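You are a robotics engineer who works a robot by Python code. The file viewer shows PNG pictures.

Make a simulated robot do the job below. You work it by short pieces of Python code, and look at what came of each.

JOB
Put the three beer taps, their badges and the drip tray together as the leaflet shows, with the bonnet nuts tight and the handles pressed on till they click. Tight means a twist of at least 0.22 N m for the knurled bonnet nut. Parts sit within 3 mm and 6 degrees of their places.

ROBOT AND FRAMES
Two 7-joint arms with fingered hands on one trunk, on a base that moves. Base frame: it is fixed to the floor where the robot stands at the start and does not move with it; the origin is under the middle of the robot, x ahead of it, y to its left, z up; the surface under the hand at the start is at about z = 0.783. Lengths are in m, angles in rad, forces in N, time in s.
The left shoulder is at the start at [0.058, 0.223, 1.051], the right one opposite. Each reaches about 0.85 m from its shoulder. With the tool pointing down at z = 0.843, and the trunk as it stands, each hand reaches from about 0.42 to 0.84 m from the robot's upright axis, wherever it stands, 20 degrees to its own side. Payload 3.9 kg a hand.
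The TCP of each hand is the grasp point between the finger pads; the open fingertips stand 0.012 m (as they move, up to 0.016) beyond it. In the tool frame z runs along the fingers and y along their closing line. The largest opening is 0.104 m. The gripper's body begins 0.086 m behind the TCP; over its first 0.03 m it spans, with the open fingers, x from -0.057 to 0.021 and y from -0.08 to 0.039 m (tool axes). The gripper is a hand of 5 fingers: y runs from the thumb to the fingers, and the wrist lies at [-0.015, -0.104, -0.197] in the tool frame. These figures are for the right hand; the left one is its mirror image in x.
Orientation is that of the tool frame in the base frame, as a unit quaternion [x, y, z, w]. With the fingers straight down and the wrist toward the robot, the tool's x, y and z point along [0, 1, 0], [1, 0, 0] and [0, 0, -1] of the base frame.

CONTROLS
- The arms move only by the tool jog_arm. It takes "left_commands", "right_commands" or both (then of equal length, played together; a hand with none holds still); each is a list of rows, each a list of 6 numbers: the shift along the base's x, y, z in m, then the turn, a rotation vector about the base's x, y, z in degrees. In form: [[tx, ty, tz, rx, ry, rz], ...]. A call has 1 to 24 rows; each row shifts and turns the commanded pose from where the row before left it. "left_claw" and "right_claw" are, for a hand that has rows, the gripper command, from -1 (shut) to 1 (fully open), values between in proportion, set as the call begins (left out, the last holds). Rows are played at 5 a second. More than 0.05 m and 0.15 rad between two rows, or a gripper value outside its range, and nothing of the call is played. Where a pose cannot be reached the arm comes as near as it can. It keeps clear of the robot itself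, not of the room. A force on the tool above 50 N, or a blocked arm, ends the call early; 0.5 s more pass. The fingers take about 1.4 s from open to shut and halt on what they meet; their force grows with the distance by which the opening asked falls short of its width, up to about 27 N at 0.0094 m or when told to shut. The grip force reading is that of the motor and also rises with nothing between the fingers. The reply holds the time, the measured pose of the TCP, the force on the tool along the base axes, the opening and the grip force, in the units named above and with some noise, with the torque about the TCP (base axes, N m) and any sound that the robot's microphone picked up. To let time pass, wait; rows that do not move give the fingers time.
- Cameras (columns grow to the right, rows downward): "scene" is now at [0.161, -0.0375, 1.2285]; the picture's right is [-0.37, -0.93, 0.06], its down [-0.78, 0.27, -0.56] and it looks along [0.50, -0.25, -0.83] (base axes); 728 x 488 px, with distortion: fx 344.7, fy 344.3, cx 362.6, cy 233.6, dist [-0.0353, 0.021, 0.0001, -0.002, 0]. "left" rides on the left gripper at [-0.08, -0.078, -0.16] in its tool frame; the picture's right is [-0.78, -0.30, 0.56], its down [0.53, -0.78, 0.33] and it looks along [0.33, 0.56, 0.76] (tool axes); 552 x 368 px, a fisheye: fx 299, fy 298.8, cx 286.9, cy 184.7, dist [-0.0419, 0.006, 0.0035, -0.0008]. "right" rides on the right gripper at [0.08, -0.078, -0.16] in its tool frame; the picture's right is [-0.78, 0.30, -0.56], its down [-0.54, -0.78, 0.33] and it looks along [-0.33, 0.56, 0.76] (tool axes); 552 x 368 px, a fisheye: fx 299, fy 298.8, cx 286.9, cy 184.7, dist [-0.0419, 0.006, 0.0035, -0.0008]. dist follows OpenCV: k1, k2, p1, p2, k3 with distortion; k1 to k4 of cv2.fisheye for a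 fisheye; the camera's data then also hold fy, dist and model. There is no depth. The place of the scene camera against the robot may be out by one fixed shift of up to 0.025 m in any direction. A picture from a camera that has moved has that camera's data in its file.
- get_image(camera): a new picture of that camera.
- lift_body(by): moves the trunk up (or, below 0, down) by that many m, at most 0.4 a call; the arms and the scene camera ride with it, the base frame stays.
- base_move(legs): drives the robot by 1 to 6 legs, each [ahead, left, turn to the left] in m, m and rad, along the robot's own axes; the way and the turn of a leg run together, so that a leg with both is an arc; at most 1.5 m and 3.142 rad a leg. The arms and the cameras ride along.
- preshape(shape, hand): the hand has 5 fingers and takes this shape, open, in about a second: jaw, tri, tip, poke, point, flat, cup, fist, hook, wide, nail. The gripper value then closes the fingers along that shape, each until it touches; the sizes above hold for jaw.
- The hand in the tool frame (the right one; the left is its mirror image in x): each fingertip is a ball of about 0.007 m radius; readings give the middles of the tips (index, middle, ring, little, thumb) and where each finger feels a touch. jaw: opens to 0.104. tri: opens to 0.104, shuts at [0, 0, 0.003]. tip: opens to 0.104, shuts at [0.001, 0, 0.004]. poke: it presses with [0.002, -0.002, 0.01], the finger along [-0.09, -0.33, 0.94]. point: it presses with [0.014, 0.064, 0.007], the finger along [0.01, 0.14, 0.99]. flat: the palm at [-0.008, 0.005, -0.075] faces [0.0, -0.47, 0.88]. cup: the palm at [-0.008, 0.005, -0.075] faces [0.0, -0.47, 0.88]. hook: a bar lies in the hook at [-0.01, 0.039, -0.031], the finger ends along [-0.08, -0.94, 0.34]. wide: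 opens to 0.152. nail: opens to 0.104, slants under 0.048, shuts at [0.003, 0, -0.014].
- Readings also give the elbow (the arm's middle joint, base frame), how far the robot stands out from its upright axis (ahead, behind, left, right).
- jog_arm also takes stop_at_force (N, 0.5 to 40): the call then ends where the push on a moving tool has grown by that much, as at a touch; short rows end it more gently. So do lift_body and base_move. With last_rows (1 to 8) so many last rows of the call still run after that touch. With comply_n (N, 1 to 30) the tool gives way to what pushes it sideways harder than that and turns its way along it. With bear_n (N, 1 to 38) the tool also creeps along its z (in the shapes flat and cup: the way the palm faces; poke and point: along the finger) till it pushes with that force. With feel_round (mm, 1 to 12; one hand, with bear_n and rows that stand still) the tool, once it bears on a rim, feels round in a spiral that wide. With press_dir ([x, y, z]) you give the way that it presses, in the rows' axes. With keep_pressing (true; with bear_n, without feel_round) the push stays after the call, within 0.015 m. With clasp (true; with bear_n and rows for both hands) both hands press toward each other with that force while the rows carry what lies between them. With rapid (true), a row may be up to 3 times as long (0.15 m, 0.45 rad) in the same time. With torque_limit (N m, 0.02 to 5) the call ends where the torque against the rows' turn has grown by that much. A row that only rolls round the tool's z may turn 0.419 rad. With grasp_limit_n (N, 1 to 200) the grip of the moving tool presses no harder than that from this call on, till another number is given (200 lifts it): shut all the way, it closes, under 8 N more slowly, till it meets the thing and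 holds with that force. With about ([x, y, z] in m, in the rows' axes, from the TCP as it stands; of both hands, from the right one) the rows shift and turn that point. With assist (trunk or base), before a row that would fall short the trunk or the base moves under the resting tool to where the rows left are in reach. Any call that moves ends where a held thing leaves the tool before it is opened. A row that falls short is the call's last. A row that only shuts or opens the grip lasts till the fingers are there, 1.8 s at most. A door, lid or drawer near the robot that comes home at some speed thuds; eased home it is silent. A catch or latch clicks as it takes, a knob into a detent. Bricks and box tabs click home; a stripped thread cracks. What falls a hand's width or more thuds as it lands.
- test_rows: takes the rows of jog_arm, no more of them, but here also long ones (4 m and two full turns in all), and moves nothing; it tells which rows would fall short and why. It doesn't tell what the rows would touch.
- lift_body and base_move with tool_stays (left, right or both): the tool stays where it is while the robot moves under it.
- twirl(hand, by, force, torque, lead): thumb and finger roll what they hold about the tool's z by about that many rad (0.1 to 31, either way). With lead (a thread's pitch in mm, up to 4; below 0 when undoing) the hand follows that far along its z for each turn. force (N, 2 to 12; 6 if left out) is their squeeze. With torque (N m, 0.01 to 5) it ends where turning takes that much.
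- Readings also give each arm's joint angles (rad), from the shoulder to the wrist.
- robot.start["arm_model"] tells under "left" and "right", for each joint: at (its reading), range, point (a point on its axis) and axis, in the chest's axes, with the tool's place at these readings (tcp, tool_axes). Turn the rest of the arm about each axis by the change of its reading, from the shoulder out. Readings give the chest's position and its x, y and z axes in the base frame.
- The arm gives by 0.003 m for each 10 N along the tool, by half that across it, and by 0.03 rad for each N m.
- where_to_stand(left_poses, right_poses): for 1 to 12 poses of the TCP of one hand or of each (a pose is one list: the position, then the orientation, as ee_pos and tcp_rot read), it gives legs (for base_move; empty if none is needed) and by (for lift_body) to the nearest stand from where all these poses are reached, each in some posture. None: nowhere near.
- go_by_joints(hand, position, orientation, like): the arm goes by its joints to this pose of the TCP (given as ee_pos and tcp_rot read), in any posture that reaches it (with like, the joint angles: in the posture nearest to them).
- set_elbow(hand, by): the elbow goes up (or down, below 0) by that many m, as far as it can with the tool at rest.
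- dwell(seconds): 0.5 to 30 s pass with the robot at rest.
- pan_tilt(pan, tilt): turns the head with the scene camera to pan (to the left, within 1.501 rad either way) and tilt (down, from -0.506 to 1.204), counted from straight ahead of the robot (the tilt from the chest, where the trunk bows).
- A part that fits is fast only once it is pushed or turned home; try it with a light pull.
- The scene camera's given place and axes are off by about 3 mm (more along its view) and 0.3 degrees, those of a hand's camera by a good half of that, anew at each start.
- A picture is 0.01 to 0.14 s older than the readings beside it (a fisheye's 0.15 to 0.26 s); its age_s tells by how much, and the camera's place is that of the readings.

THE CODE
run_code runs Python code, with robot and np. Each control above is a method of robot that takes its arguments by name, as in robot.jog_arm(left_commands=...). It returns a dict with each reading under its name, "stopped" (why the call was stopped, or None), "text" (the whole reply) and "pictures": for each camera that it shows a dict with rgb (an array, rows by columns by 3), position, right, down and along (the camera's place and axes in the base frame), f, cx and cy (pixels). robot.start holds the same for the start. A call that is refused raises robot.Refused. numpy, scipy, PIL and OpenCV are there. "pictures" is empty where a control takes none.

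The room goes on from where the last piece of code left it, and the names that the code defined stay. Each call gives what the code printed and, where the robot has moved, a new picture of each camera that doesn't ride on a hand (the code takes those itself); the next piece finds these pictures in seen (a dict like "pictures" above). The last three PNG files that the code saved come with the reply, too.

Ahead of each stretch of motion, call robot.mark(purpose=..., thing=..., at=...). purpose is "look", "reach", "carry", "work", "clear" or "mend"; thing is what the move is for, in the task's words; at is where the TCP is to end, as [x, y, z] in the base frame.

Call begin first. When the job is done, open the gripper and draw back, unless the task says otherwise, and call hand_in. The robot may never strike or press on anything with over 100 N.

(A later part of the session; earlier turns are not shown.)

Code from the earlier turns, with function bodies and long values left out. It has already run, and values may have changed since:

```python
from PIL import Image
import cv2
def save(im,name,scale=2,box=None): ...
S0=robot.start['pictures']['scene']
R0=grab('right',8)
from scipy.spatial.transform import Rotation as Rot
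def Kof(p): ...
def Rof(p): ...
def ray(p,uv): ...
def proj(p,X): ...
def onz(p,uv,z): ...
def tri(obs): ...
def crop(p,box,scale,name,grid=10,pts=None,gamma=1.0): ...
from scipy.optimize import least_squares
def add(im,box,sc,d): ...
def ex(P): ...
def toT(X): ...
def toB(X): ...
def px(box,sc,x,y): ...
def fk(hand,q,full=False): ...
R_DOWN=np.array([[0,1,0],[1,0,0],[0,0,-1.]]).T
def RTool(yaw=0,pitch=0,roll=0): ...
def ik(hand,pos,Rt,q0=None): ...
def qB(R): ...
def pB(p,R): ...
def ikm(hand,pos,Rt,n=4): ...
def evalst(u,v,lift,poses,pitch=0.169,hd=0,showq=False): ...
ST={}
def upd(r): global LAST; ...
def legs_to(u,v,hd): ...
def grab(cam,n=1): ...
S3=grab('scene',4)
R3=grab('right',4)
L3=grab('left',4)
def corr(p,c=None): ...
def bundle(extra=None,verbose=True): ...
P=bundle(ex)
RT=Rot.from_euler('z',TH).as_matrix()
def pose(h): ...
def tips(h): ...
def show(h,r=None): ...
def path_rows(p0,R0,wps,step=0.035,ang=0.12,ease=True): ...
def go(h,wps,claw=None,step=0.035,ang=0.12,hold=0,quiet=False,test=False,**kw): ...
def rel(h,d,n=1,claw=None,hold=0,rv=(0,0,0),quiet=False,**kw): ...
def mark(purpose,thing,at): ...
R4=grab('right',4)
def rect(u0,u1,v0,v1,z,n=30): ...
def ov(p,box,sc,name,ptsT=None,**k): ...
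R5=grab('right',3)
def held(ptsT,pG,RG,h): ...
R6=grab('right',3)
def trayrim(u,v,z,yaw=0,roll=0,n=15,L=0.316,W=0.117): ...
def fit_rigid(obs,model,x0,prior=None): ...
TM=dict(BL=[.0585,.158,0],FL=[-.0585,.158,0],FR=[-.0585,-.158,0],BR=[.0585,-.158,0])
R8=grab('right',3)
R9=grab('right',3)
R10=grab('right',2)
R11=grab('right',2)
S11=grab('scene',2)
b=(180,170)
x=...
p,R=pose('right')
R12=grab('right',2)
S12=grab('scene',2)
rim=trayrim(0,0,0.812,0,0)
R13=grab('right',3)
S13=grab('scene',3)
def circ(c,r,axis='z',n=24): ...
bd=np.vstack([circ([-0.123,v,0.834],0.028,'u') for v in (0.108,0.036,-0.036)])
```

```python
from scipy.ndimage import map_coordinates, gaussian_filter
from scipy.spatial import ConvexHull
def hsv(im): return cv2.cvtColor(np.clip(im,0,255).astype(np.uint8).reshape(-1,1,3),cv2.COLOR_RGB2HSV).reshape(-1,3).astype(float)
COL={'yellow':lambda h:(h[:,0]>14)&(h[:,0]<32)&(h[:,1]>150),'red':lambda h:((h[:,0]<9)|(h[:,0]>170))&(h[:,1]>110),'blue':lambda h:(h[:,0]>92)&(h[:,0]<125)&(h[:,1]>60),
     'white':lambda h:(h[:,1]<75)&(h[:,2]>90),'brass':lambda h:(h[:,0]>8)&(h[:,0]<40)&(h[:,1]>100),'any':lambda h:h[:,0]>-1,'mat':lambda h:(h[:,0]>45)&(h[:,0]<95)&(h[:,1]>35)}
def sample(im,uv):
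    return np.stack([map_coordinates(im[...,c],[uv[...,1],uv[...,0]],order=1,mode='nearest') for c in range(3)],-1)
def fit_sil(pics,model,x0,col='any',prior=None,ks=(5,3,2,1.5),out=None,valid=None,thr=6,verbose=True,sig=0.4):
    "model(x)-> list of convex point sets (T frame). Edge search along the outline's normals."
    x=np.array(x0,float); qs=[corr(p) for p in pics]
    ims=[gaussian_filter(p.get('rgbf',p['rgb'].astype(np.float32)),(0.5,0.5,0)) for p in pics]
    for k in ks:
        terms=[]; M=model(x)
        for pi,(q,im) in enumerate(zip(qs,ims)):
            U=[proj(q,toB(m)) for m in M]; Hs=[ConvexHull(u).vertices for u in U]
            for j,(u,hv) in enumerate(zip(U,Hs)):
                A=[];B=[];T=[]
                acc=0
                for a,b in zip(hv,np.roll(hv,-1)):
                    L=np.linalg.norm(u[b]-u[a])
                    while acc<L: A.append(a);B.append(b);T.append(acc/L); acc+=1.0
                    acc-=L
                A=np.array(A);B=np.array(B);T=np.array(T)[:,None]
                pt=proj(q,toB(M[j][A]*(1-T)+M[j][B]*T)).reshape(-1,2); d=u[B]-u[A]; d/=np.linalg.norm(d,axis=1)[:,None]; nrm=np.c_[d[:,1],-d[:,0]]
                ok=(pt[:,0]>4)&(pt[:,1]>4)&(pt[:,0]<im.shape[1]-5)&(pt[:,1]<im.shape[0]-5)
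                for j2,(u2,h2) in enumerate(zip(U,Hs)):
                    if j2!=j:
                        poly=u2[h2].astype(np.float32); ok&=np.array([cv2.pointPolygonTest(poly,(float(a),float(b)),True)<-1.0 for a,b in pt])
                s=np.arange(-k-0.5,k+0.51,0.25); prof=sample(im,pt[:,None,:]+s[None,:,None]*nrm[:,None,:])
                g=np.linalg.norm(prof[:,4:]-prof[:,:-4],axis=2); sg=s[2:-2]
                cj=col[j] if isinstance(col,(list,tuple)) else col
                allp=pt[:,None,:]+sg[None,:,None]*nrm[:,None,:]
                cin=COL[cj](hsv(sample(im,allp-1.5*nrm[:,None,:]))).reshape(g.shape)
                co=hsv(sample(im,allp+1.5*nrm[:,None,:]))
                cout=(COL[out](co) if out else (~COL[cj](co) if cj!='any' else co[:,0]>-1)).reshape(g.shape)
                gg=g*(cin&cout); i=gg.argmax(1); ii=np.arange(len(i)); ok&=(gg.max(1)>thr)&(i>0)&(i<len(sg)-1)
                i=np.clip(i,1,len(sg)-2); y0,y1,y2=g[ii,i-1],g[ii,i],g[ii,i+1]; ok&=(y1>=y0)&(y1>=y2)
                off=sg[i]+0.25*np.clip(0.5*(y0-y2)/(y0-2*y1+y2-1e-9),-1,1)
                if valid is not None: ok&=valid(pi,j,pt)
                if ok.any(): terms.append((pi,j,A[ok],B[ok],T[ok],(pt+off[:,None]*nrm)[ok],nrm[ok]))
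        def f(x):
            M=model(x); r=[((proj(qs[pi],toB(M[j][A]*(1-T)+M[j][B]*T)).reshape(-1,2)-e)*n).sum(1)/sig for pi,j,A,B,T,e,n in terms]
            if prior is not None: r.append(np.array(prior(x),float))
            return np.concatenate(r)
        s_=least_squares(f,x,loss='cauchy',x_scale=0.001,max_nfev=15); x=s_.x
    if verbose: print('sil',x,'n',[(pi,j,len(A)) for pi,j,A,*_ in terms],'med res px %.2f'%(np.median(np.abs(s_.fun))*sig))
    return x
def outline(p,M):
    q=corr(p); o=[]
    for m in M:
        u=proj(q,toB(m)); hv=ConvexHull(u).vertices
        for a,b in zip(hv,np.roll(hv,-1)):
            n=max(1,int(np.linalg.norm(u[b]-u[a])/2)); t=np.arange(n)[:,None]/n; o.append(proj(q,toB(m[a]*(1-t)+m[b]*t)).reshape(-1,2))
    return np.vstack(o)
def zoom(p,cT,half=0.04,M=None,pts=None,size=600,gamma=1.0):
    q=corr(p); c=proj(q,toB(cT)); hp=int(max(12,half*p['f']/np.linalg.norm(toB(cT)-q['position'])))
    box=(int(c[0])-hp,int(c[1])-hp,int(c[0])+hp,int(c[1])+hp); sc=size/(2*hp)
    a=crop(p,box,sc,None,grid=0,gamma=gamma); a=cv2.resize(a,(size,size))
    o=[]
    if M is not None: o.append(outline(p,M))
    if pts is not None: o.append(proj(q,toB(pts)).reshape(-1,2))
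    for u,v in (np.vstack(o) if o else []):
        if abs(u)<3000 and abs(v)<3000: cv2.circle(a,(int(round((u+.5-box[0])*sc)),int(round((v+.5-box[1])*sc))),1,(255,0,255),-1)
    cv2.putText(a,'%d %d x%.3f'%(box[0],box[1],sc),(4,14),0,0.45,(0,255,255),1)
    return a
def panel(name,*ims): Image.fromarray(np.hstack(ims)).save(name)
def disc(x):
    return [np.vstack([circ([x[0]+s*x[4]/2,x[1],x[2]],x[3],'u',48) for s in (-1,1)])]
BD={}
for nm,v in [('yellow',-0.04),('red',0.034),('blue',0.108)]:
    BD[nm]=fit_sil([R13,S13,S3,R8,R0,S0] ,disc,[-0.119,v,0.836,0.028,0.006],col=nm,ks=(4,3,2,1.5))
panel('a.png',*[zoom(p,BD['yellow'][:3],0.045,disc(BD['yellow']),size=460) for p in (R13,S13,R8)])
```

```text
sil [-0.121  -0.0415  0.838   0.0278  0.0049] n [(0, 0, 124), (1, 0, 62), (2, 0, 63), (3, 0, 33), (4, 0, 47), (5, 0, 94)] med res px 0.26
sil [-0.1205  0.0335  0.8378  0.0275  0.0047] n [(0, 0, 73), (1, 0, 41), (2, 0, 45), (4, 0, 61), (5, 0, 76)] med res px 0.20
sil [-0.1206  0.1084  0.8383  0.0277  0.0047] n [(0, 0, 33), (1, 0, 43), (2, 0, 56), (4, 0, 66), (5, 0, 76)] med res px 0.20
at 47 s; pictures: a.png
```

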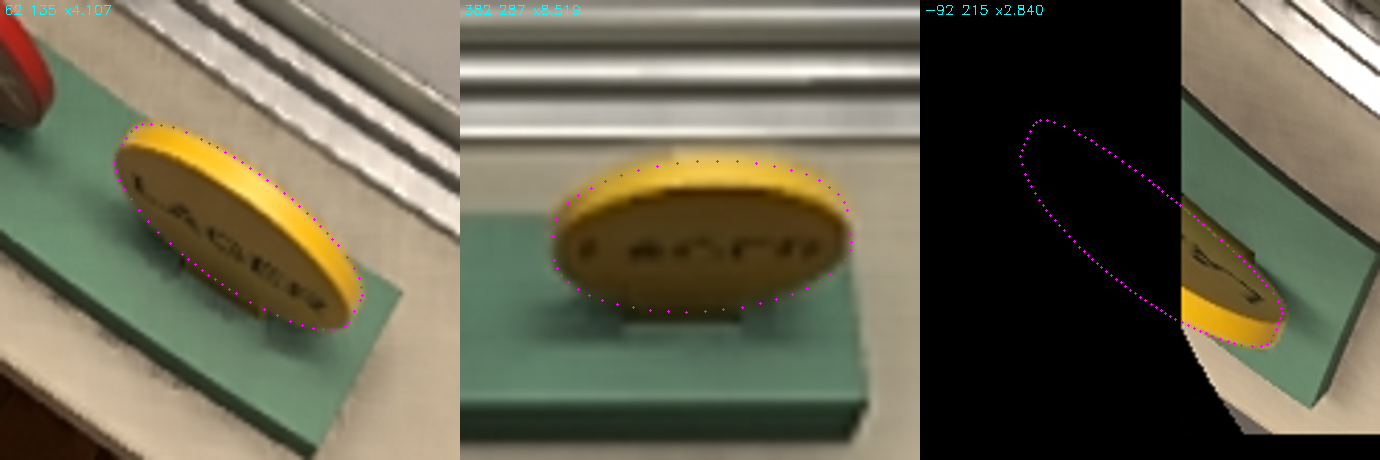

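```python
go('right',[([-0.110,-0.09,0.895],RTool(0)),([-0.119,-0.042,0.885],None),([-0.1207,-0.0415,0.852],None)],test=True)
go('right',[([-0.110,-0.09,0.895],RTool(0)),([-0.119,-0.042,0.885],None),([-0.1207,-0.0415,0.852],None),([-0.1207,-0.0415,0.885],None),([-0.08,0.0,1.0],None),([0.0,0.06,1.07],None),([0.11,0.11,1.06],None),([0.11,0.11,1.03],None)],test=True)
go('right',[([-0.110,-0.09,0.895],RTool(0)),([-0.1207,0.108,0.885],None),([-0.1207,0.108,0.852],None),([-0.1207,0.108,0.885],None),([-0.08,0.08,1.0],None),([0.0,0.04,1.07],None),([0.11,0.0,1.06],None)],test=True)
```

```text
6 every row is in reach
right fingertips at the last pose, as now bent (base frame): [[0.346, -0.315, 0.848], [0.339, -0.332, 0.847], [0.271, -0.32, 0.905], [0.267, -0.33, 0.913], [0.233, -0.277, 0.85]]
18 right hand would fall short: row 15, 16, 17, 18 (row 15: the arm would meet the other arm; short by 0.023 m and 0.0 rad; the last pose is in reach with the trunk moved by 0.05 m; with assist the robot looks for a place from which the rows are in reach)
right fingertips at the last pose, as now bent (base frame): [[0.617, -0.265, 1.026], [0.61, -0.282, 1.025], [0.543, -0.271, 1.083], [0.538, -0.281, 1.091], [0.504, -0.228, 1.028]]
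21 every row is in reach
right fingertips at the last pose, as now bent (base frame): [[0.574, -0.366, 1.056], [0.567, -0.383, 1.055], [0.5, -0.372, 1.113], [0.495, -0.382, 1.121], [0.461, -0.329, 1.058]]
at 47 s; pictures: scene
```

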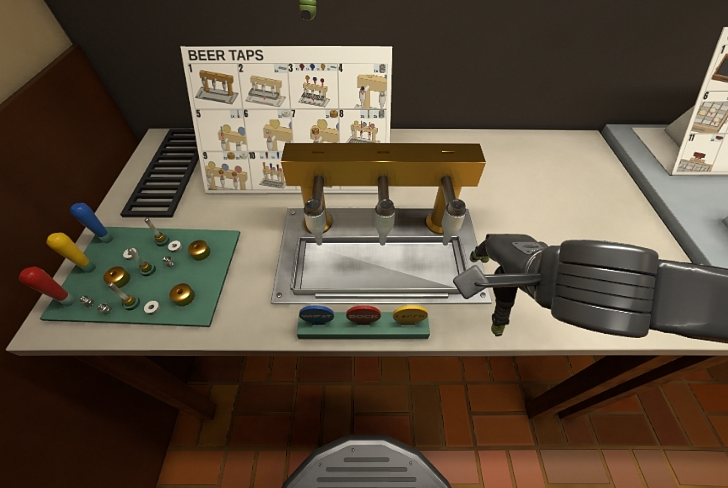

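```python
s13=corr(S13)
print('wall floor',toT(onz(s13,[[180,420],[160,485]],0)))
def rows_n(p0,R0,wps,n):
    st=0.049
    while True:
        rows=path_rows(p0,R0,wps,st,st*3)
        if len(rows)>=n or st<0.002: return rows
        st*=0.93
def go2(lw,rw,lclaw=None,rclaw=None,step=0.04,test=False,**kw):
    a=path_rows(*pose('left'),lw,step); b=path_rows(*pose('right'),rw,step); n=max(len(a),len(b))
    a=a+[[0.]*6]*(n-len(a)); b=b+[[0.]*6]*(n-len(b))
    if test: print(n,robot.test_rows(left_commands=a,right_commands=b)['text']); return
    k=dict(left_commands=a,right_commands=b)
    if lclaw is not None: k['left_claw']=lclaw
    if rclaw is not None: k['right_claw']=rclaw
    r=upd(robot.jog_arm(**k,**kw)); show('left'); show('right'); return r
show('left')
lw=[([0.07,0.36,1.16],RTool(0,0,10))]; rw=[([-0.110,-0.09,0.895],RTool(0)),([-0.119,-0.042,0.885],None),([-0.1207,-0.0415,0.878],None)]
go2(lw,rw,test=True)
go2(lw,rw,rclaw=-0.35)
R14=grab('right',3); L14=grab('left',4)
print(tips('right'))
panel('a.png',zoom(R14,BD['yellow'][:3],0.06,disc(BD['yellow']),pts=tips('right')))
ov(L14,(0,0,552,368),2.5,'b.png',np.array([toT(P[k]) for k in P]))
```

```text
wall floor [[-0.1352  0.6745  0.    ]
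 [-0.3204  0.6775  0.    ]]
left t46.9 pos [0.0727 0.0857 1.2253] ypr [ 0.1  0.  -0.2] F [-0.3  0.2  0.1] M [0.02 0.04 0.  ] w 0.1034 gf 0.0 elb [-0.16  0.34  1.29] q [ 2.06  0.37 -1.34  1.4  -1.79  1.68 -2.15] STOP: None
9 every row is in reach
left fingertips at the last pose, as now bent (base frame): [[0.672, -0.033, 1.157], [0.68, -0.018, 1.159], [0.687, -0.004, 1.165], [0.689, 0.008, 1.187], [0.567, 0.018, 1.159]]
right fingertips at the last pose, as now bent (base frame): [[0.346, -0.315, 0.874], [0.339, -0.332, 0.873], [0.271, -0.32, 0.931], [0.267, -0.33, 0.939], [0.233, -0.277, 0.876]]
left t49.8 pos [0.0687 0.3618 1.1599] ypr [-0.3 -0.  10.2] F [-0.1 -0.3  0.5] M [-0.02  0.03  0.02] w 0.1034 gf 0.0 elb [-0.26  0.5   1.22] q [ 1.95  0.98 -1.38  1.62 -1.87  1.58 -2.62] STOP: None
   | left joints allow a turn about the tool's z of: [0.349, -2.094]
   | right joints allow a turn about the tool's z of: [4.712, -1.222]
right t49.8 pos [-0.1235 -0.0394  0.8762] ypr [ 0.3  0.  -0.6] F [ 0.6 -0.7  0.6] M [ 0.01 -0.02 -0.02] w 0.0328 gf 0.1 elb [-0.17 -0.35  1.05] q [ 1.27  0.52 -1.58  2.38 -2.56  1.8  -1.42] STOP: None
   | left joints allow a turn about the tool's z of: [0.349, -2.094]
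   | right joints allow a turn about the tool's z of: [4.712, -1.222]
[[-0.0994 -0.0309  0.8722]
 [-0.1004 -0.0486  0.8719]
 [-0.131  -0.0642  0.9322]
 [-0.1327 -0.0746  0.9377]
 [-0.1484 -0.0399  0.8737]]
at 50 s; pictures: scene, a.png, b.png
```

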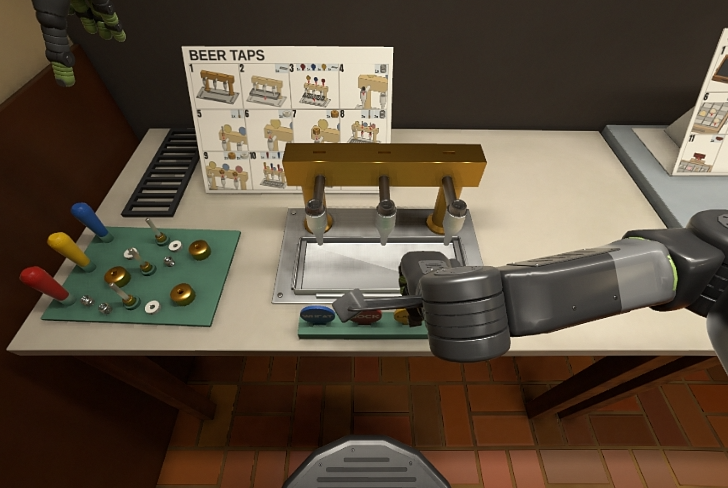

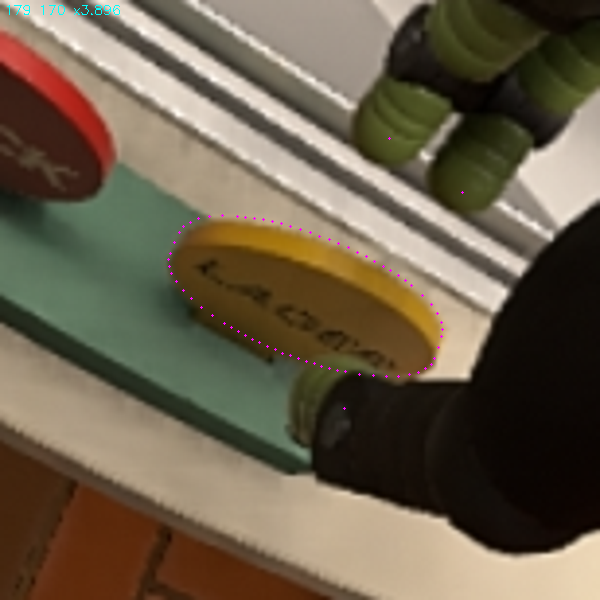

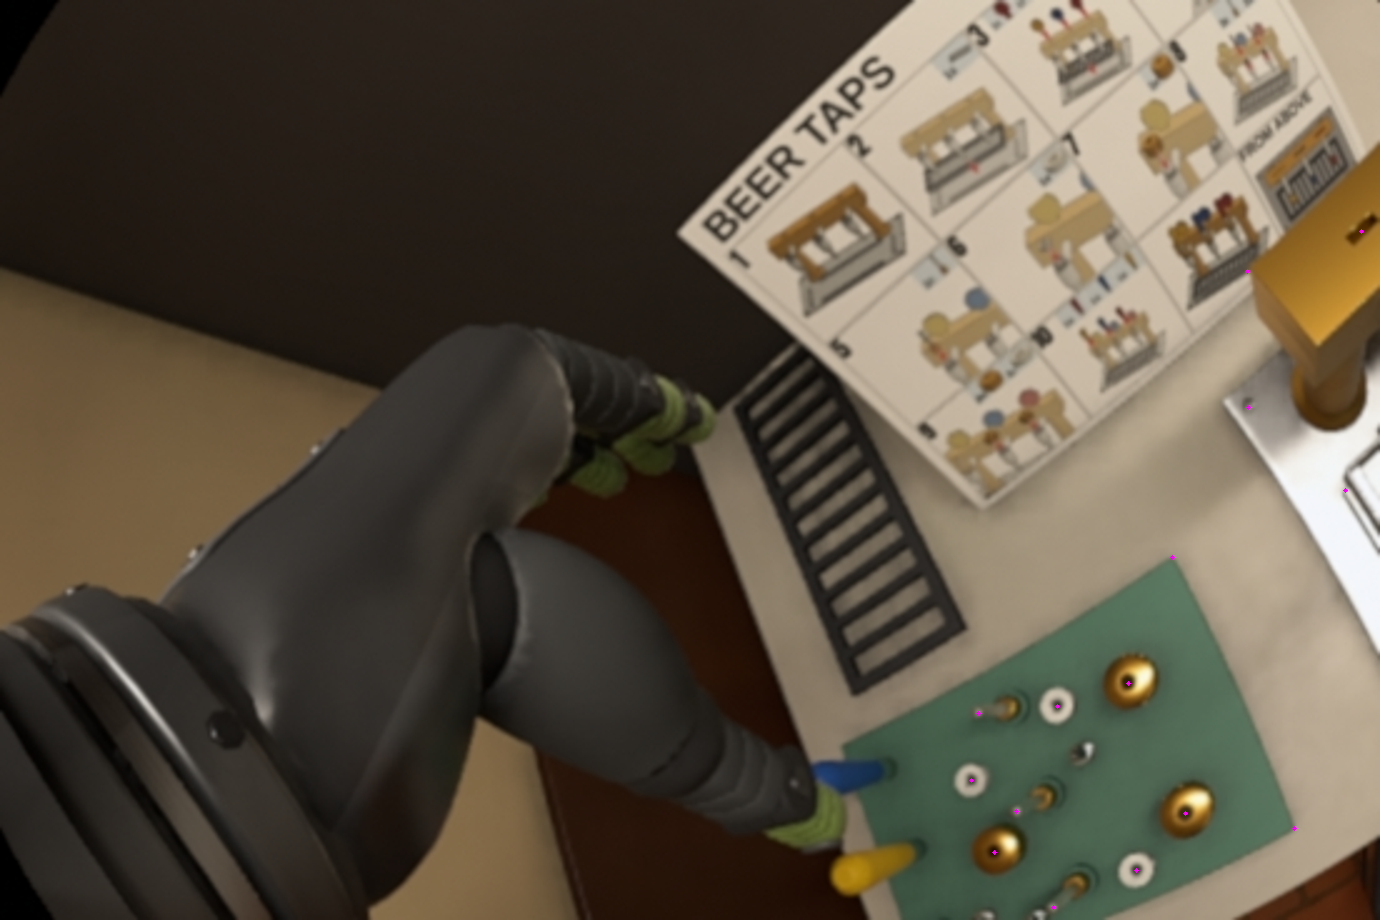

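```python
ps=[robot.get_image(camera='right')['pictures']['right'] for i in range(6)]
p,R=pose('right')
print([ (R.T@(toT(q['position'])-p)).round(4).tolist() for q in ps])
print(R.T@RT.T@Rof(ps[0]))
for S in (R0,):
    R_=Rot.from_quat(robot.start['right_tcp_rot']).as_matrix(); print(R_.T@(S['position']-robot.start['right_ee_pos']))
for q in (R3,R4,R5,R6,R8,R9,R10,R11,R12,R13,R14):
    R_=Rot.from_quat(q['st']['right_tcp_rot']).as_matrix(); print(R_.T@(q['position']-q['st']['right_ee_pos']),np.degrees(Rot.from_matrix((R_.T@Rof(q)).T@(R.T@RT.T@Rof(ps[0]))).as_rotvec()))
print(ST['right_tcp_rot'],robot.get_image(camera='right').keys())
```

```text
[[0.0799, -0.0778, -0.1614], [0.0799, -0.0778, -0.1614], [0.0799, -0.0778, -0.1614], [0.0799, -0.0778, -0.1614], [0.0799, -0.0778, -0.1614], [0.0799, -0.0778, -0.1614]]
[[-0.7761 -0.5355 -0.3329]
 [ 0.2973 -0.7764  0.5558]
 [-0.5561  0.3324  0.7618]]
[ 0.08   -0.077  -0.1608]
[ 0.0794 -0.0791 -0.1607] [ 0.1452  0.0605 -0.2755]
[ 0.0803 -0.0782 -0.1605] [ 0.0316  0.0653 -0.037 ]
[ 0.0799 -0.0776 -0.1595] [ 0.1362  0.0526 -0.0482]
[ 0.0802 -0.0799 -0.1587] [ 0.048  -0.0944 -0.0606]
[ 0.0801 -0.0785 -0.1593] [-0.1426 -0.1543 -0.0373]
[ 0.0797 -0.0787 -0.1603] [-0.0599 -0.1339 -0.2863]
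[ 0.081  -0.0808 -0.162 ] [ 0.0706 -0.1043 -0.009 ]
[ 0.0796 -0.079  -0.1598] [-0.0049 -0.0845 -0.1955]
[ 0.0787 -0.0782 -0.1607] [-0.1085 -0.1201 -0.0772]
[ 0.0796 -0.0781 -0.1605] [0.0693 0.0443 0.0584]
[ 0.0799 -0.0778 -0.1614] [-0.  0. -0.]
[0.832, 0.554, -0.004, 0.003] dict_keys(['stopped', 'text', 'taken', 'pictures'])
at 50 s; pictures: none, as the robot has not moved
```

```python
CS={'left':[],'right':[]}
for q in (R3,R4,R5,R6,R8,R9,R10,R11,R12,R13,R14,L3,L14):
    h=q['cam']; R_=Rot.from_quat(q['st'][h+'_tcp_rot']).as_matrix(); CS[h].append((R_.T@(q['position']-q['st'][h+'_ee_pos']),R_.T@Rof(q)))
Mx=np.diag([-1,1,1.])
Rc_=Rot.from_matrix([c[1] for c in CS['right']]+[Mx@c[1]@Mx for c in CS['left']]).mean().as_matrix()
oc_=np.median([c[0] for c in CS['right']]+[Mx@c[0] for c in CS['left']],axis=0); print(oc_,Rc_, [c[0] for c in CS['left']])
oc_=np.array([0.080,-0.0783,-0.1603])
CT={'right':(oc_,Rc_),'left':(Mx@oc_,Mx@Rc_@Mx)}
def pose_of(q):
    o,Rc=CT[q['cam']]; R=Rof(q)@Rc.T; return toT(q['position']-R@o),RT.T@R
def pose(h):
    q=robot.get_image(camera=h)['pictures'][h]; q['cam']=h; return pose_of(q)
def show(h,r=None):
    p,R=pose(h); e=Rot.from_matrix(R@R_DOWN.T).as_euler('ZYX',degrees=True)
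    r=r or LAST
    print(h,'t%.1f'%ST['clock'],'pos',p,'(rd',np.round((toT(ST[h+'_ee_pos'])-p)*1000,1),') ypr',np.round([e[0],-e[1],e[2]],1),'F',np.round(np.array(ST[h+'_ft_force'])@RT,1),'M',np.round(np.array(ST[h+'_torque'])@RT,2),'w',ST[h+'_gripper_width'],'gf',ST[h+'_gripper_force'],'elb',np.round(toT(ST[h+'_elbow']),2),'q',np.round(ST[h+'_joint angles'],2),('STOP: '+str(r['stopped'])) if r['stopped'] else '')
    o='left' if h=='right' else 'right'
    known=('clock','left_ee','right_ee','left_tcp','right_tcp','left_ft_force:','right_ft_force:','left_torque:','right_torque:','left_gripper','right_gripper','left_shape','right_shape','left_fingertips','right_fingertips','left_joint','right_joint','left_elbow','right_elbow','trunk travel','robot x','stands out','chest','head pan','left joints allow','right joints allow',o+'_mean',o+'_touch')
    for l in r['text'].split('\n'):
        if not l.startswith(known): print('   |',l)
show('right')
go('right',[([-0.1207,-0.0415,0.850],RTool(0))],step=0.015,claw=-0.55)
rel('right',[0,0,0],claw=-1,grasp_limit_n=15)
print(tips('right'))
R15=grab('right',3)
panel('a.png',zoom(R15,BD['yellow'][:3],0.06,disc(BD['yellow']),pts=tips('right')))
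```

```text
[ 0.0799 -0.0785 -0.1605] [[-0.7766 -0.5344 -0.3336]
 [ 0.2959 -0.7769  0.5558]
 [-0.5562  0.3329  0.7615]] [array([-0.0812, -0.0796, -0.161 ]), array([-0.0793, -0.077 , -0.161 ])]
right t49.8 pos [-0.123  -0.0394  0.8773] (rd [-0.6  0.  -1.1] ) ypr [ 0.3 -0.  -0.6] F [ 0.6 -0.7  0.6] M [ 0.01 -0.02 -0.02] w 0.0328 gf 0.1 elb [-0.17 -0.35  1.05] q [ 1.27  0.52 -1.58  2.38 -2.56  1.8  -1.42] 
right t50.7 pos [-0.1207 -0.0434  0.8487] (rd [1.6 1.7 0.4] ) ypr [ 0.3 -0.2 -0.1] F [ 0.6 -0.6 -0.7] M [0.   0.02 0.  ] w 0.0213 gf 0.0 elb [-0.17 -0.36  1.06] q [ 1.27  0.55 -1.68  2.34 -2.62  1.71 -1.38] 
right t52.3 pos [-0.1205 -0.0433  0.8489] (rd [1.7 1.7 0.4] ) ypr [ 0.2 -0.1 -0.1] F [ 1.5 -0.  -0.3] M [ 0.01 -0.06 -0.02] w 0.0001 gf 15.3 elb [-0.17 -0.36  1.06] q [ 1.27  0.55 -1.68  2.34 -2.62  1.71 -1.38] 
   | right_mean force: [0.16, -0.29, 0.08]
   | right_touch: [[0.0104, 0.0006, 0.0043], [-0.0102, 0.0022, 0.0037], -, -, [0.0001, -0.0031, 0.0033]]
[[-0.1157 -0.0332  0.8453]
 [-0.114  -0.0534  0.8457]
 [-0.1278 -0.0674  0.9096]
 [-0.1276 -0.0787  0.9165]
 [-0.1279 -0.043   0.8459]]
at 52 s; pictures: scene, a.png
```

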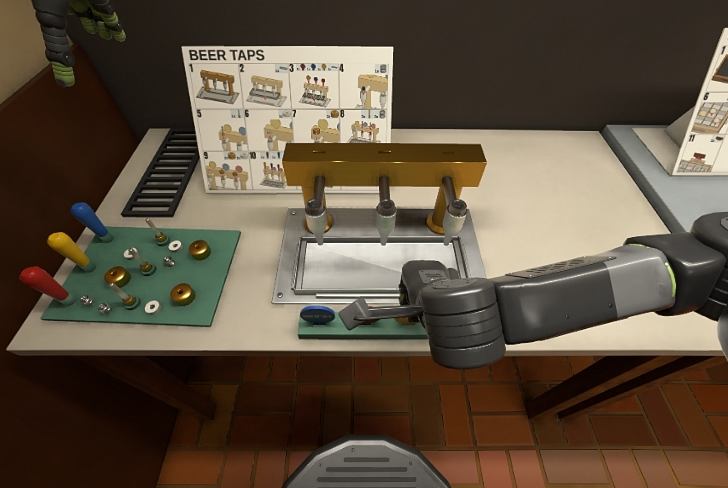

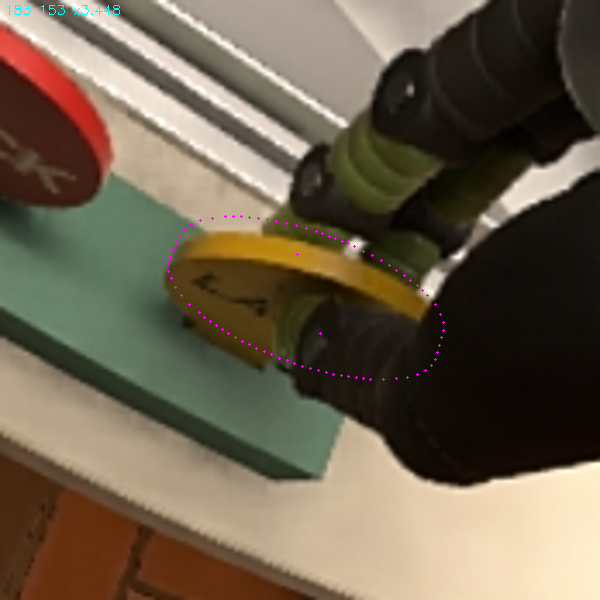

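```python
for nm,q in [('R13',R13),('R14',R14),('R15',R15)]:
    x0=BD['red']
    x=fit_sil([q],lambda x:disc(np.r_[x,x0[3:]]),x0[:3],col='red',prior=lambda x:(x-x0[:3])/0.002,verbose=False)
    p,R=pose_of(q)
    print(nm,'apparent shift',(x-x0[:3])*1000,'reading-cam',(toT(q['st']['right_ee_pos'])-p)*1000)
r=upd(robot.dwell(seconds=0.5)); show('right')
```

```text
R13 apparent shift [ 0.2679  0.5242 -1.0128] reading-cam [ 0.0395  0.3218 -0.0042]
R14 apparent shift [-0.6188 -0.9621 -0.6673] reading-cam [-0.5588  0.0142 -1.1078]
R15 apparent shift [-1.478  -0.189  -0.0153] reading-cam [1.7144 1.7071 0.3848]
right t52.8 pos [-0.1205 -0.0433  0.8489] (rd [1.6 1.7 0.5] ) ypr [ 0.3 -0.1 -0.1] F [-0.7  0.4 -0.6] M [ 0.04 -0.04  0.  ] w 0.0001 gf 14.9 elb [-0.17 -0.36  1.06] q [ 1.27  0.55 -1.68  2.34 -2.62  1.71 -1.38] 
   | right_mean force: [0.4, -0.39, 0.24]
   | right_touch: [[0.0097, 0.0007, 0.0043], [-0.0099, 0.0026, 0.0036], -, -, [0.0002, -0.0042, 0.0025]]
at 53 s; pictures: scene
```

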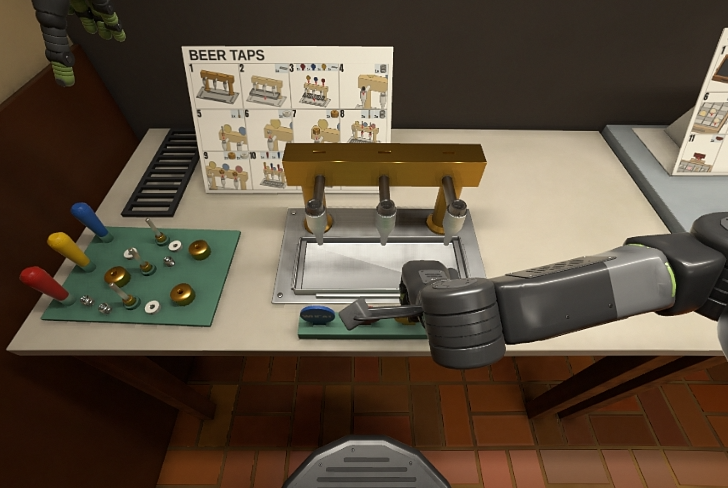

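```python
def pose(h):
    q=robot.get_image(camera=h)['pictures'][h]; q['cam']=h; p,R=pose_of(q)
    return 0.5*(p+toT(ST[h+'_ee_pos'])),R
mark('carry','yellow badge',[0.11,0.11,1.028])
p,R=pose('right')
rel('right',[-0.001,0,0.028],n=4)
R16=grab('right',3)
go('right',[([-0.115,-0.02,0.95],RTool(0)),([-0.08,0.03,1.04],None),([0.02,0.09,1.075],None),([0.108,0.11,1.062],None)],step=0.04)
R17=grab('right',3); S17=grab('scene',3)
p,R=pose('right')
panel('a.png',zoom(R16,pose_of(R16)[0]+[0,0,-0.02],0.06,size=700),zoom(R17,p+[0,0,-0.035],0.07,pts=[toT(P['sl1'])],size=700))
panel('b.png',zoom(S17,p+[0,0,-0.035],0.08,pts=[toT(P['sl1'])],size=700))
```

```text
right t54.0 pos [-0.1215 -0.0437  0.877 ] (rd [ 0.5  0.3 -0.3] ) ypr [ 0.3 -0.2 -0.1] F [ 0.7  0.4 -0.6] M [ 0.02 -0.01 -0.02] w 0.0 gf 15.0 elb [-0.17 -0.36  1.08] q [ 1.35  0.54 -1.65  2.38 -2.52  1.75 -1.36] 
   | right_touch: [[0.009, 0.0016, 0.0037], [-0.0093, 0.0016, 0.0041], -, -, [0.0001, -0.0028, 0.0026]]
right t56.6 pos [0.1072 0.1121 1.0608] (rd [-0.5  0.4  0.1] ) ypr [-0.3 -0.2  0.3] F [ 0.4  0.2 -0.9] M [-0.04  0.03 -0.01] w 0.0 gf 15.1 elb [-0.12 -0.18  1.23] q [ 1.83 -0.01 -1.55  1.19 -1.99  1.43 -1.91] 
   | right_touch: [[0.0067, 0.0012, 0.0043], [-0.0092, 0.0022, 0.0044], -, -, [0.0, -0.0031, 0.0025]]
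at 57 s; pictures: scene, a.png, b.png
```

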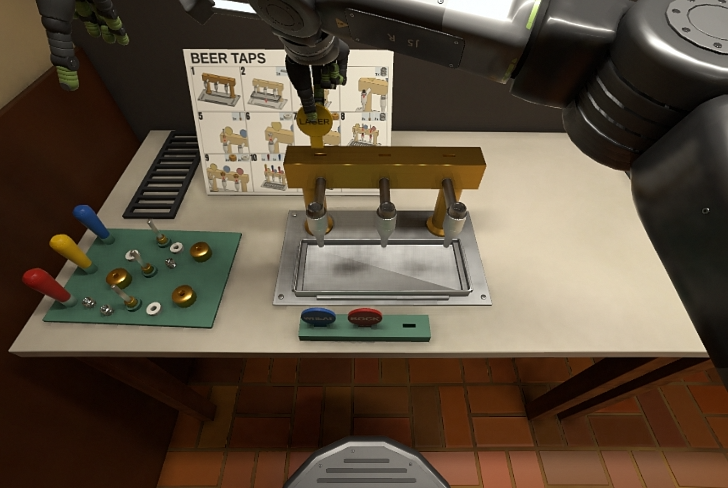

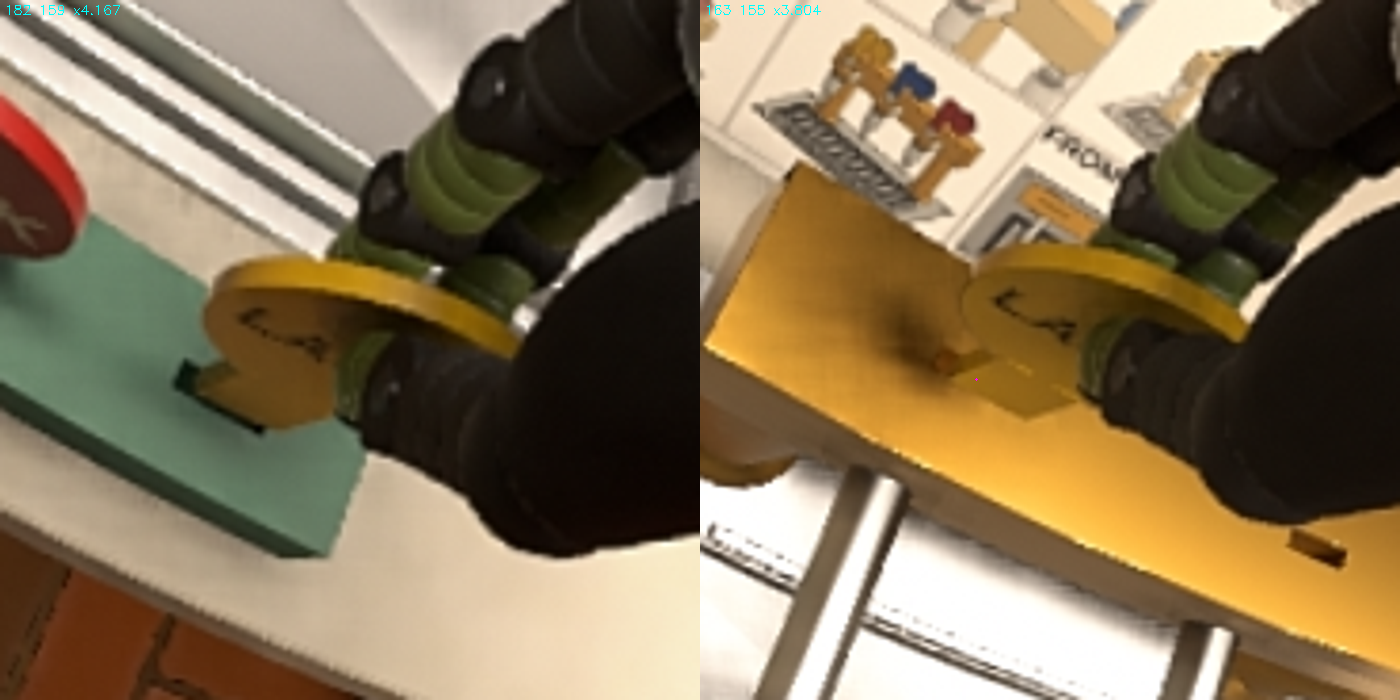

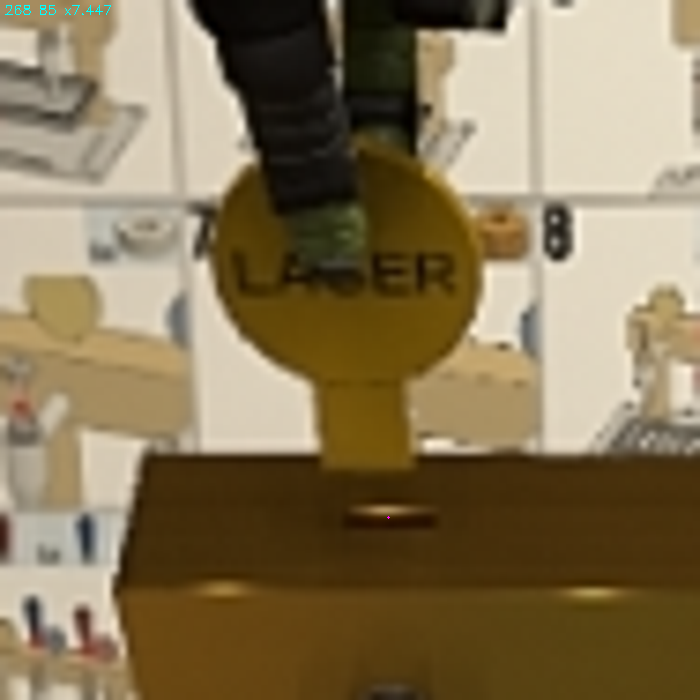

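```python
def moved(img,cam):
    q=dict(cam); q['rgb']=img['rgb']; q['rgbf']=img['rgbf']; return q
DISC=np.vstack([circ([s*0.0025,0,0],0.028,'u',48) for s in (-1,1)])
def tabpts(L,w=0.0100,t=0.0025): return np.array([[a*t,b*w,z] for a in (-1,1) for b in (-1,1) for z in (-0.02,-L)])
def badge(x,L=None):
    R=Rot.from_rotvec(x[3:6]).as_matrix(); L=x[6] if L is None else L
    return [DISC@R.T+x[:3],tabpts(L)@R.T+x[:3]]
def zpx(box,sc,x,y): return px(box,sc,x,y)
R16m=moved(R16,R17)
A=tri([(corr(R17),px((182,159),4.167,275,431)),(corr(S17),px((268,85),7.447,416,469))]); print(toT(A[0]),A[1])
A=tri([(corr(R17),px((182,159),4.167,192,386)),(corr(S17),px((268,85),7.447,322,469))]); print(toT(A[0]),A[1])
x=fit_sil([R16m,S17],badge,[0.107,0.113,1.05,0,-0.1,0.0,0.05],col='yellow',ks=(6,4,3,2,1.5),prior=lambda x:x[3:6]/0.2)
print(np.degrees(x[3:6]))
panel('a.png',zoom(R16m,x[:3]+[0,0,-0.015],0.05,badge(x),size=700),zoom(S17,x[:3]+[0,0,-0.015],0.06,badge(x),size=700))
```

```text
[0.1036 0.1024 0.9981] [array([ 1. , -0.1]), array([-0.4,  0.3])]
[0.1031 0.1227 0.9988] [array([ 0.5, -0. ]), array([-0.2,  0.1])]
sil [0.1061 0.1121 1.048  0.0108 0.0189 0.0533 0.0501] n [(0, 0, 51), (0, 1, 38), (1, 0, 69), (1, 1, 16)] med res px 0.24
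[0.6181 1.0838 3.055 ]
at 57 s; pictures: a.png
```

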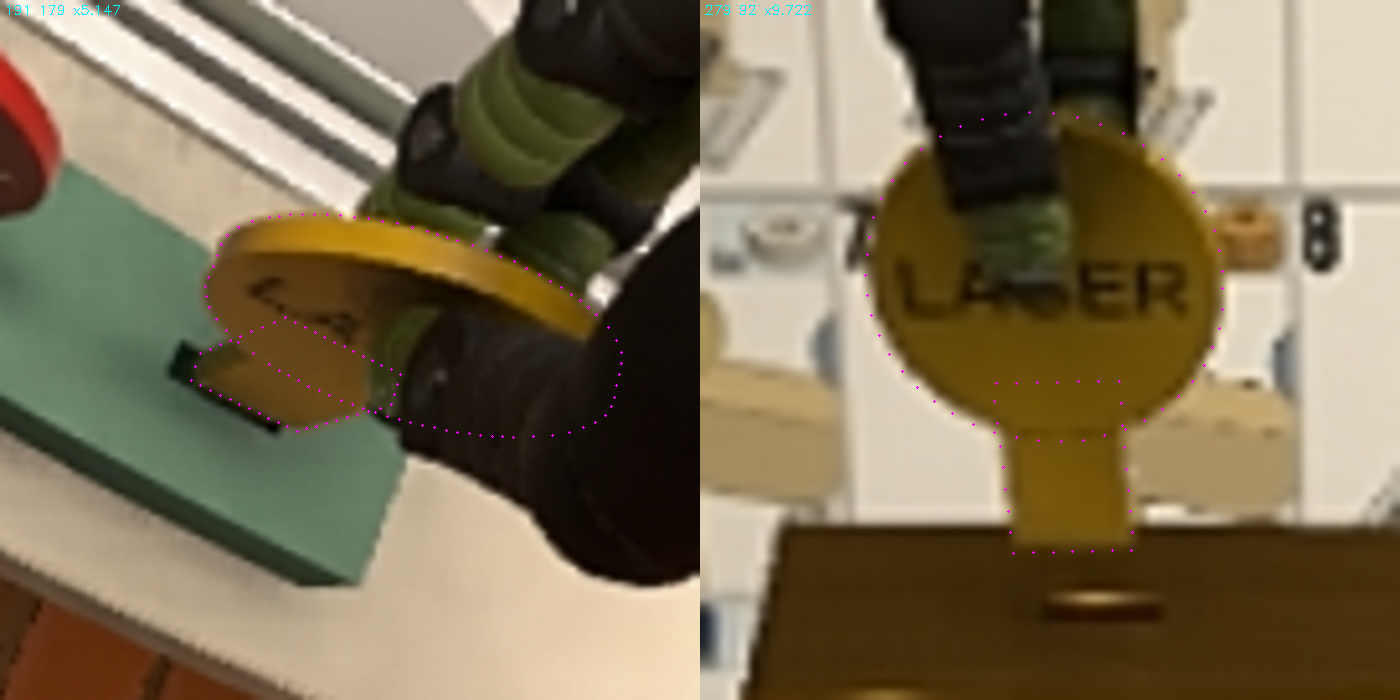

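```python
SL={i:np.array([0.1098,v,0.9803]) for i,v in ((1,0.110),(2,0.0),(3,-0.110))}
print('slot2 in R17',proj(corr(R17),toB(SL[2])),px((163,155),3.804,618,548))
def aim(h,cur_pt,cur_R,tgt_pt,tgt_R=np.eye(3)):
    "tool pose that takes a held part (its point cur_pt, axes cur_R) to tgt"
    p,R=pose(h); D=tgt_R@cur_R.T
    return np.array(tgt_pt)+D@(p-np.array(cur_pt)),D@R
Rb=Rot.from_rotvec(x[3:6]).as_matrix(); tb=x[:3]+Rb@[0,0,-0.05]
pA,RA=pose('right')
go('right',[aim('right',tb,Rb,SL[1]+[0,0,0.004])],step=0.006,hold=1)
R18=grab('right',3); S18=grab('scene',3)
x=fit_sil([moved(R16,R18),S18],lambda x:badge(x,0.05),np.r_[SL[1]+[0,0,0.054],0,0,0],col='yellow',ks=(4,3,2,1.5),prior=lambda x:x[3:6]/0.1)
print(np.degrees(x[3:6]), x[:3]+Rot.from_rotvec(x[3:6]).apply([0,0,-0.05]))
def slotpts(i): return rect(-0.003,0.003,-0.0105,0.0105,0,4)+SL[i]
panel('a.png',zoom(R18,SL[1],0.025,badge(x,0.05),pts=slotpts(1),size=460,gamma=1.5),zoom(R18,SL[2],0.025,pts=slotpts(2),size=460),zoom(S18,SL[1],0.03,badge(x,0.05),pts=slotpts(1),size=460,gamma=0.7))
```

```text
slot2 in R17 [325.3316 298.9902] [324.96056782334387, 298.5588853838065]
right t58.4 pos [0.1115 0.1104 1.0496] (rd [ 0.3  1.  -0.1] ) ypr [-3.   1.2 -0.1] F [-0.1 -0.7 -0.3] M [ 0.01 -0.02  0.02] w 0.0 gf 14.4 elb [-0.12 -0.18  1.23] q [ 1.82 -0.02 -1.58  1.2  -2.03  1.44 -1.84] 
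   | right_touch: [[0.0093, 0.0013, 0.0038], [-0.0096, 0.0017, 0.0036], -, -, [0.0002, -0.0029, 0.0038]]
sil [ 0.1085  0.1103  1.0383  0.0716  0.0121 -0.0227] n [(0, 0, 49), (0, 1, 31), (1, 0, 75), (1, 1, 10)] med res px 0.26
[ 4.1019  0.6948 -1.2988] [0.1079 0.1139 0.9884]
at 58 s; pictures: scene, a.png
```

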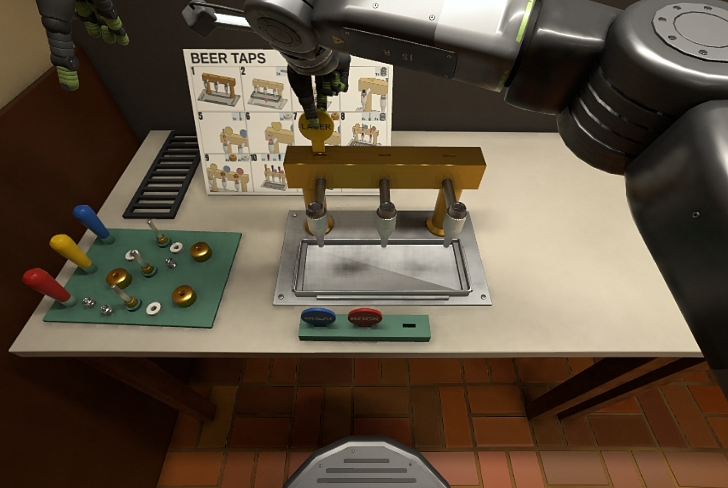

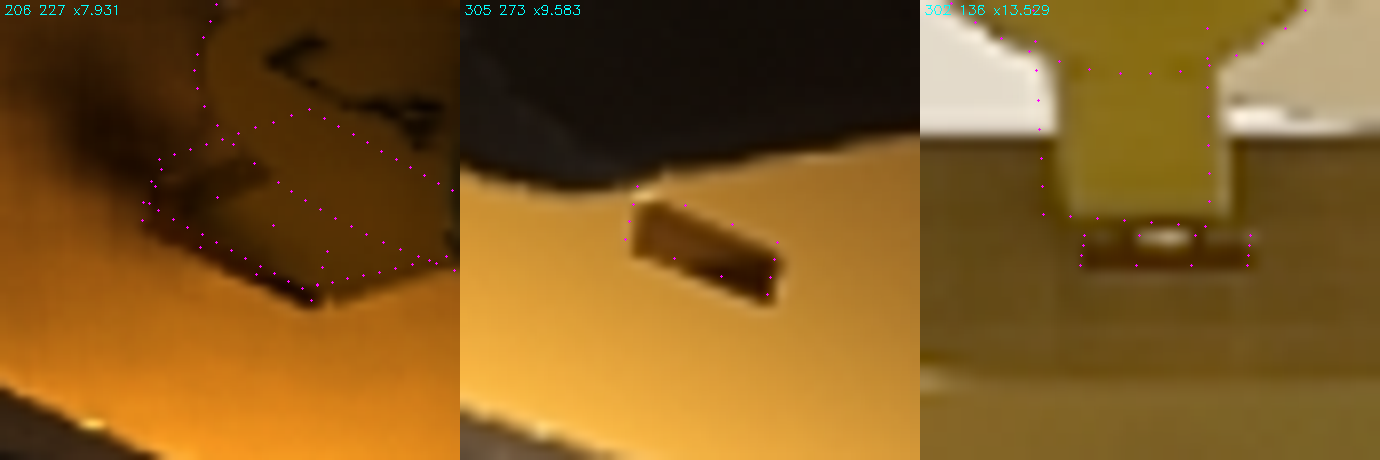

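```python
def rel_err(pairs):
    "pairs: (picture, known T point of the goal, its seen uv, seen uv of the part's point) -> part point in T, with each view's offset removed"
    obs=[(corr(p),np.array(uvp)-(np.array(uvg)-proj(corr(p),toB(g)))) for p,g,uvg,uvp in pairs]
    X,e=tri(obs); print('point',toT(X),e); return toT(X)
cR=SL[1]+[-0.003,-0.0105,0]
X=rel_err([(R18,cR,px((206,227),7.931,315,308),px((182,159),4.167,275,431)),(S18,cR,px((302,136),13.529,332,270),px((302,136),13.529,309,214))])
print((X-(SL[1]+[-0.0025,-0.010,0]))*1000)
p,R=pose('right'); print('by kinematics',(p+R@RA.T@(tb-pA)-SL[1])*1000)
panel('a.png',zoom(R18,SL[1],0.025,size=700,gamma=0.8),zoom(moved(R16,R18),SL[1],0.025,size=700))
```

```text
point [0.1078 0.1018 0.9882] [array([-0.,  0.]), array([ 0., -0.])]
[0.5485 1.8008 7.907 ]
by kinematics [1.2062 0.5004 6.4131]
at 58 s; pictures: a.png
```

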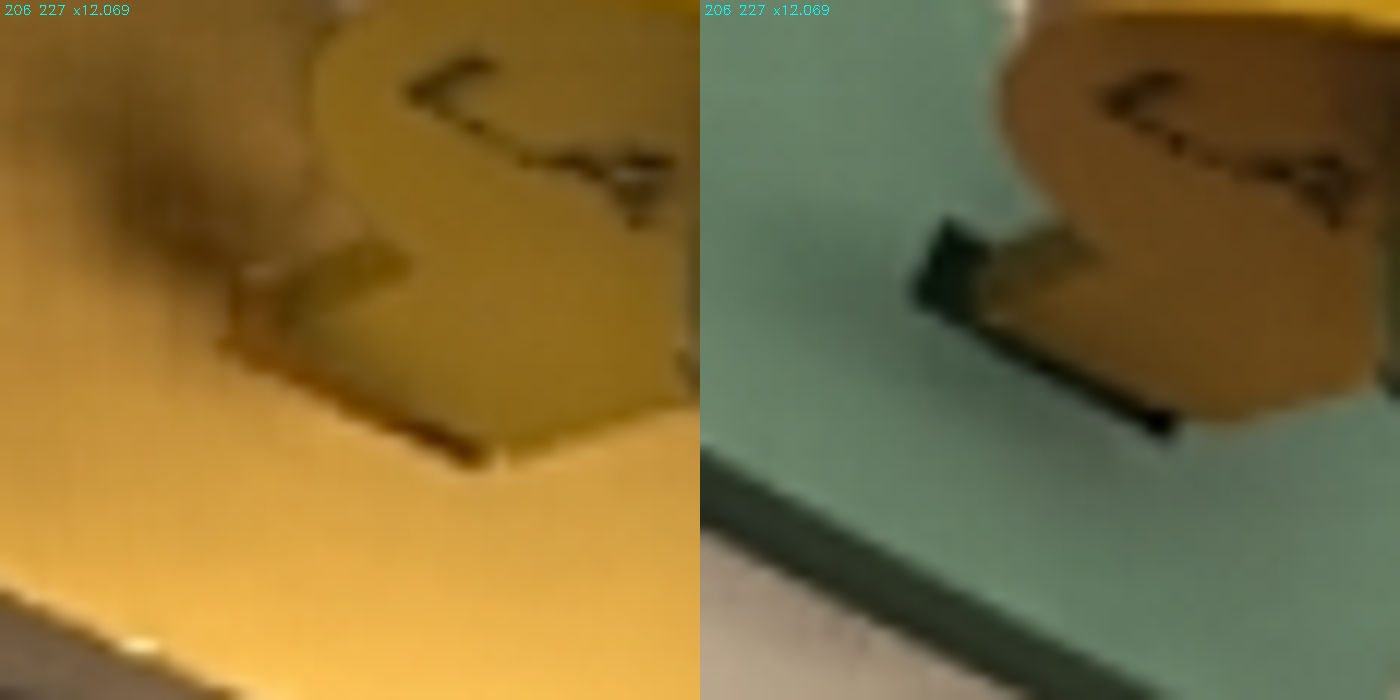

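```python
X=rel_err([(R18,cR,px((206,227),12.069,482,470),px((206,227),12.069,515,470)),(S18,cR,px((302,136),13.529,332,270),px((302,136),13.529,309,214))])
e=X-(SL[1]+[-0.0025,-0.010,0]); print(e*1000)
rel('right',[-e[0],-e[1],-(e[2]-0.002)],n=2,hold=1)
rel('right',[0,0,-0.012],n=6,stop_at_force=3)
R19=grab('right',2); S19=grab('scene',2)
panel('a.png',zoom(R19,SL[1],0.03,size=700,gamma=0.8),zoom(S19,SL[1]+[0,0,0.02],0.05,pts=slotpts(1),size=700,gamma=0.7))
```

```text
point [0.1045 0.1014 0.9907] [array([ 0.1, -0. ]), array([-0.,  0.])]
[-2.7752  1.4469 10.437 ]
right t59.2 pos [0.1139 0.1067 1.0407] (rd [ 0.1 -0.6 -0.5] ) ypr [-3.2  1.2 -0.1] F [-0.1 -0.  -1. ] M [ 0.01 -0.04  0.01] w 0.0 gf 15.0 elb [-0.12 -0.18  1.22] q [ 1.8  -0.01 -1.59  1.2  -2.04  1.42 -1.84] 
   | right_touch: [[0.0087, 0.001, 0.0042], [-0.0098, 0.0015, 0.0037], -, -, [-0.0003, -0.0033, 0.0033]]
right t61.0 pos [0.1138 0.1087 1.0289] (rd [1.2 0.2 0. ] ) ypr [-3.1  1.1 -0.2] F [-0.1  0.2 -0.5] M [-0.01  0.05  0.02] w 0.0 gf 15.5 elb [-0.12 -0.18  1.21] q [ 1.78 -0.01 -1.6   1.2  -2.05  1.41 -1.83] 
   | right_touch: [[0.0083, 0.0014, 0.0048], [-0.0098, 0.0015, 0.0034], -, -, [0.0002, -0.0035, 0.0033]]
at 61 s; pictures: scene, a.png
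```

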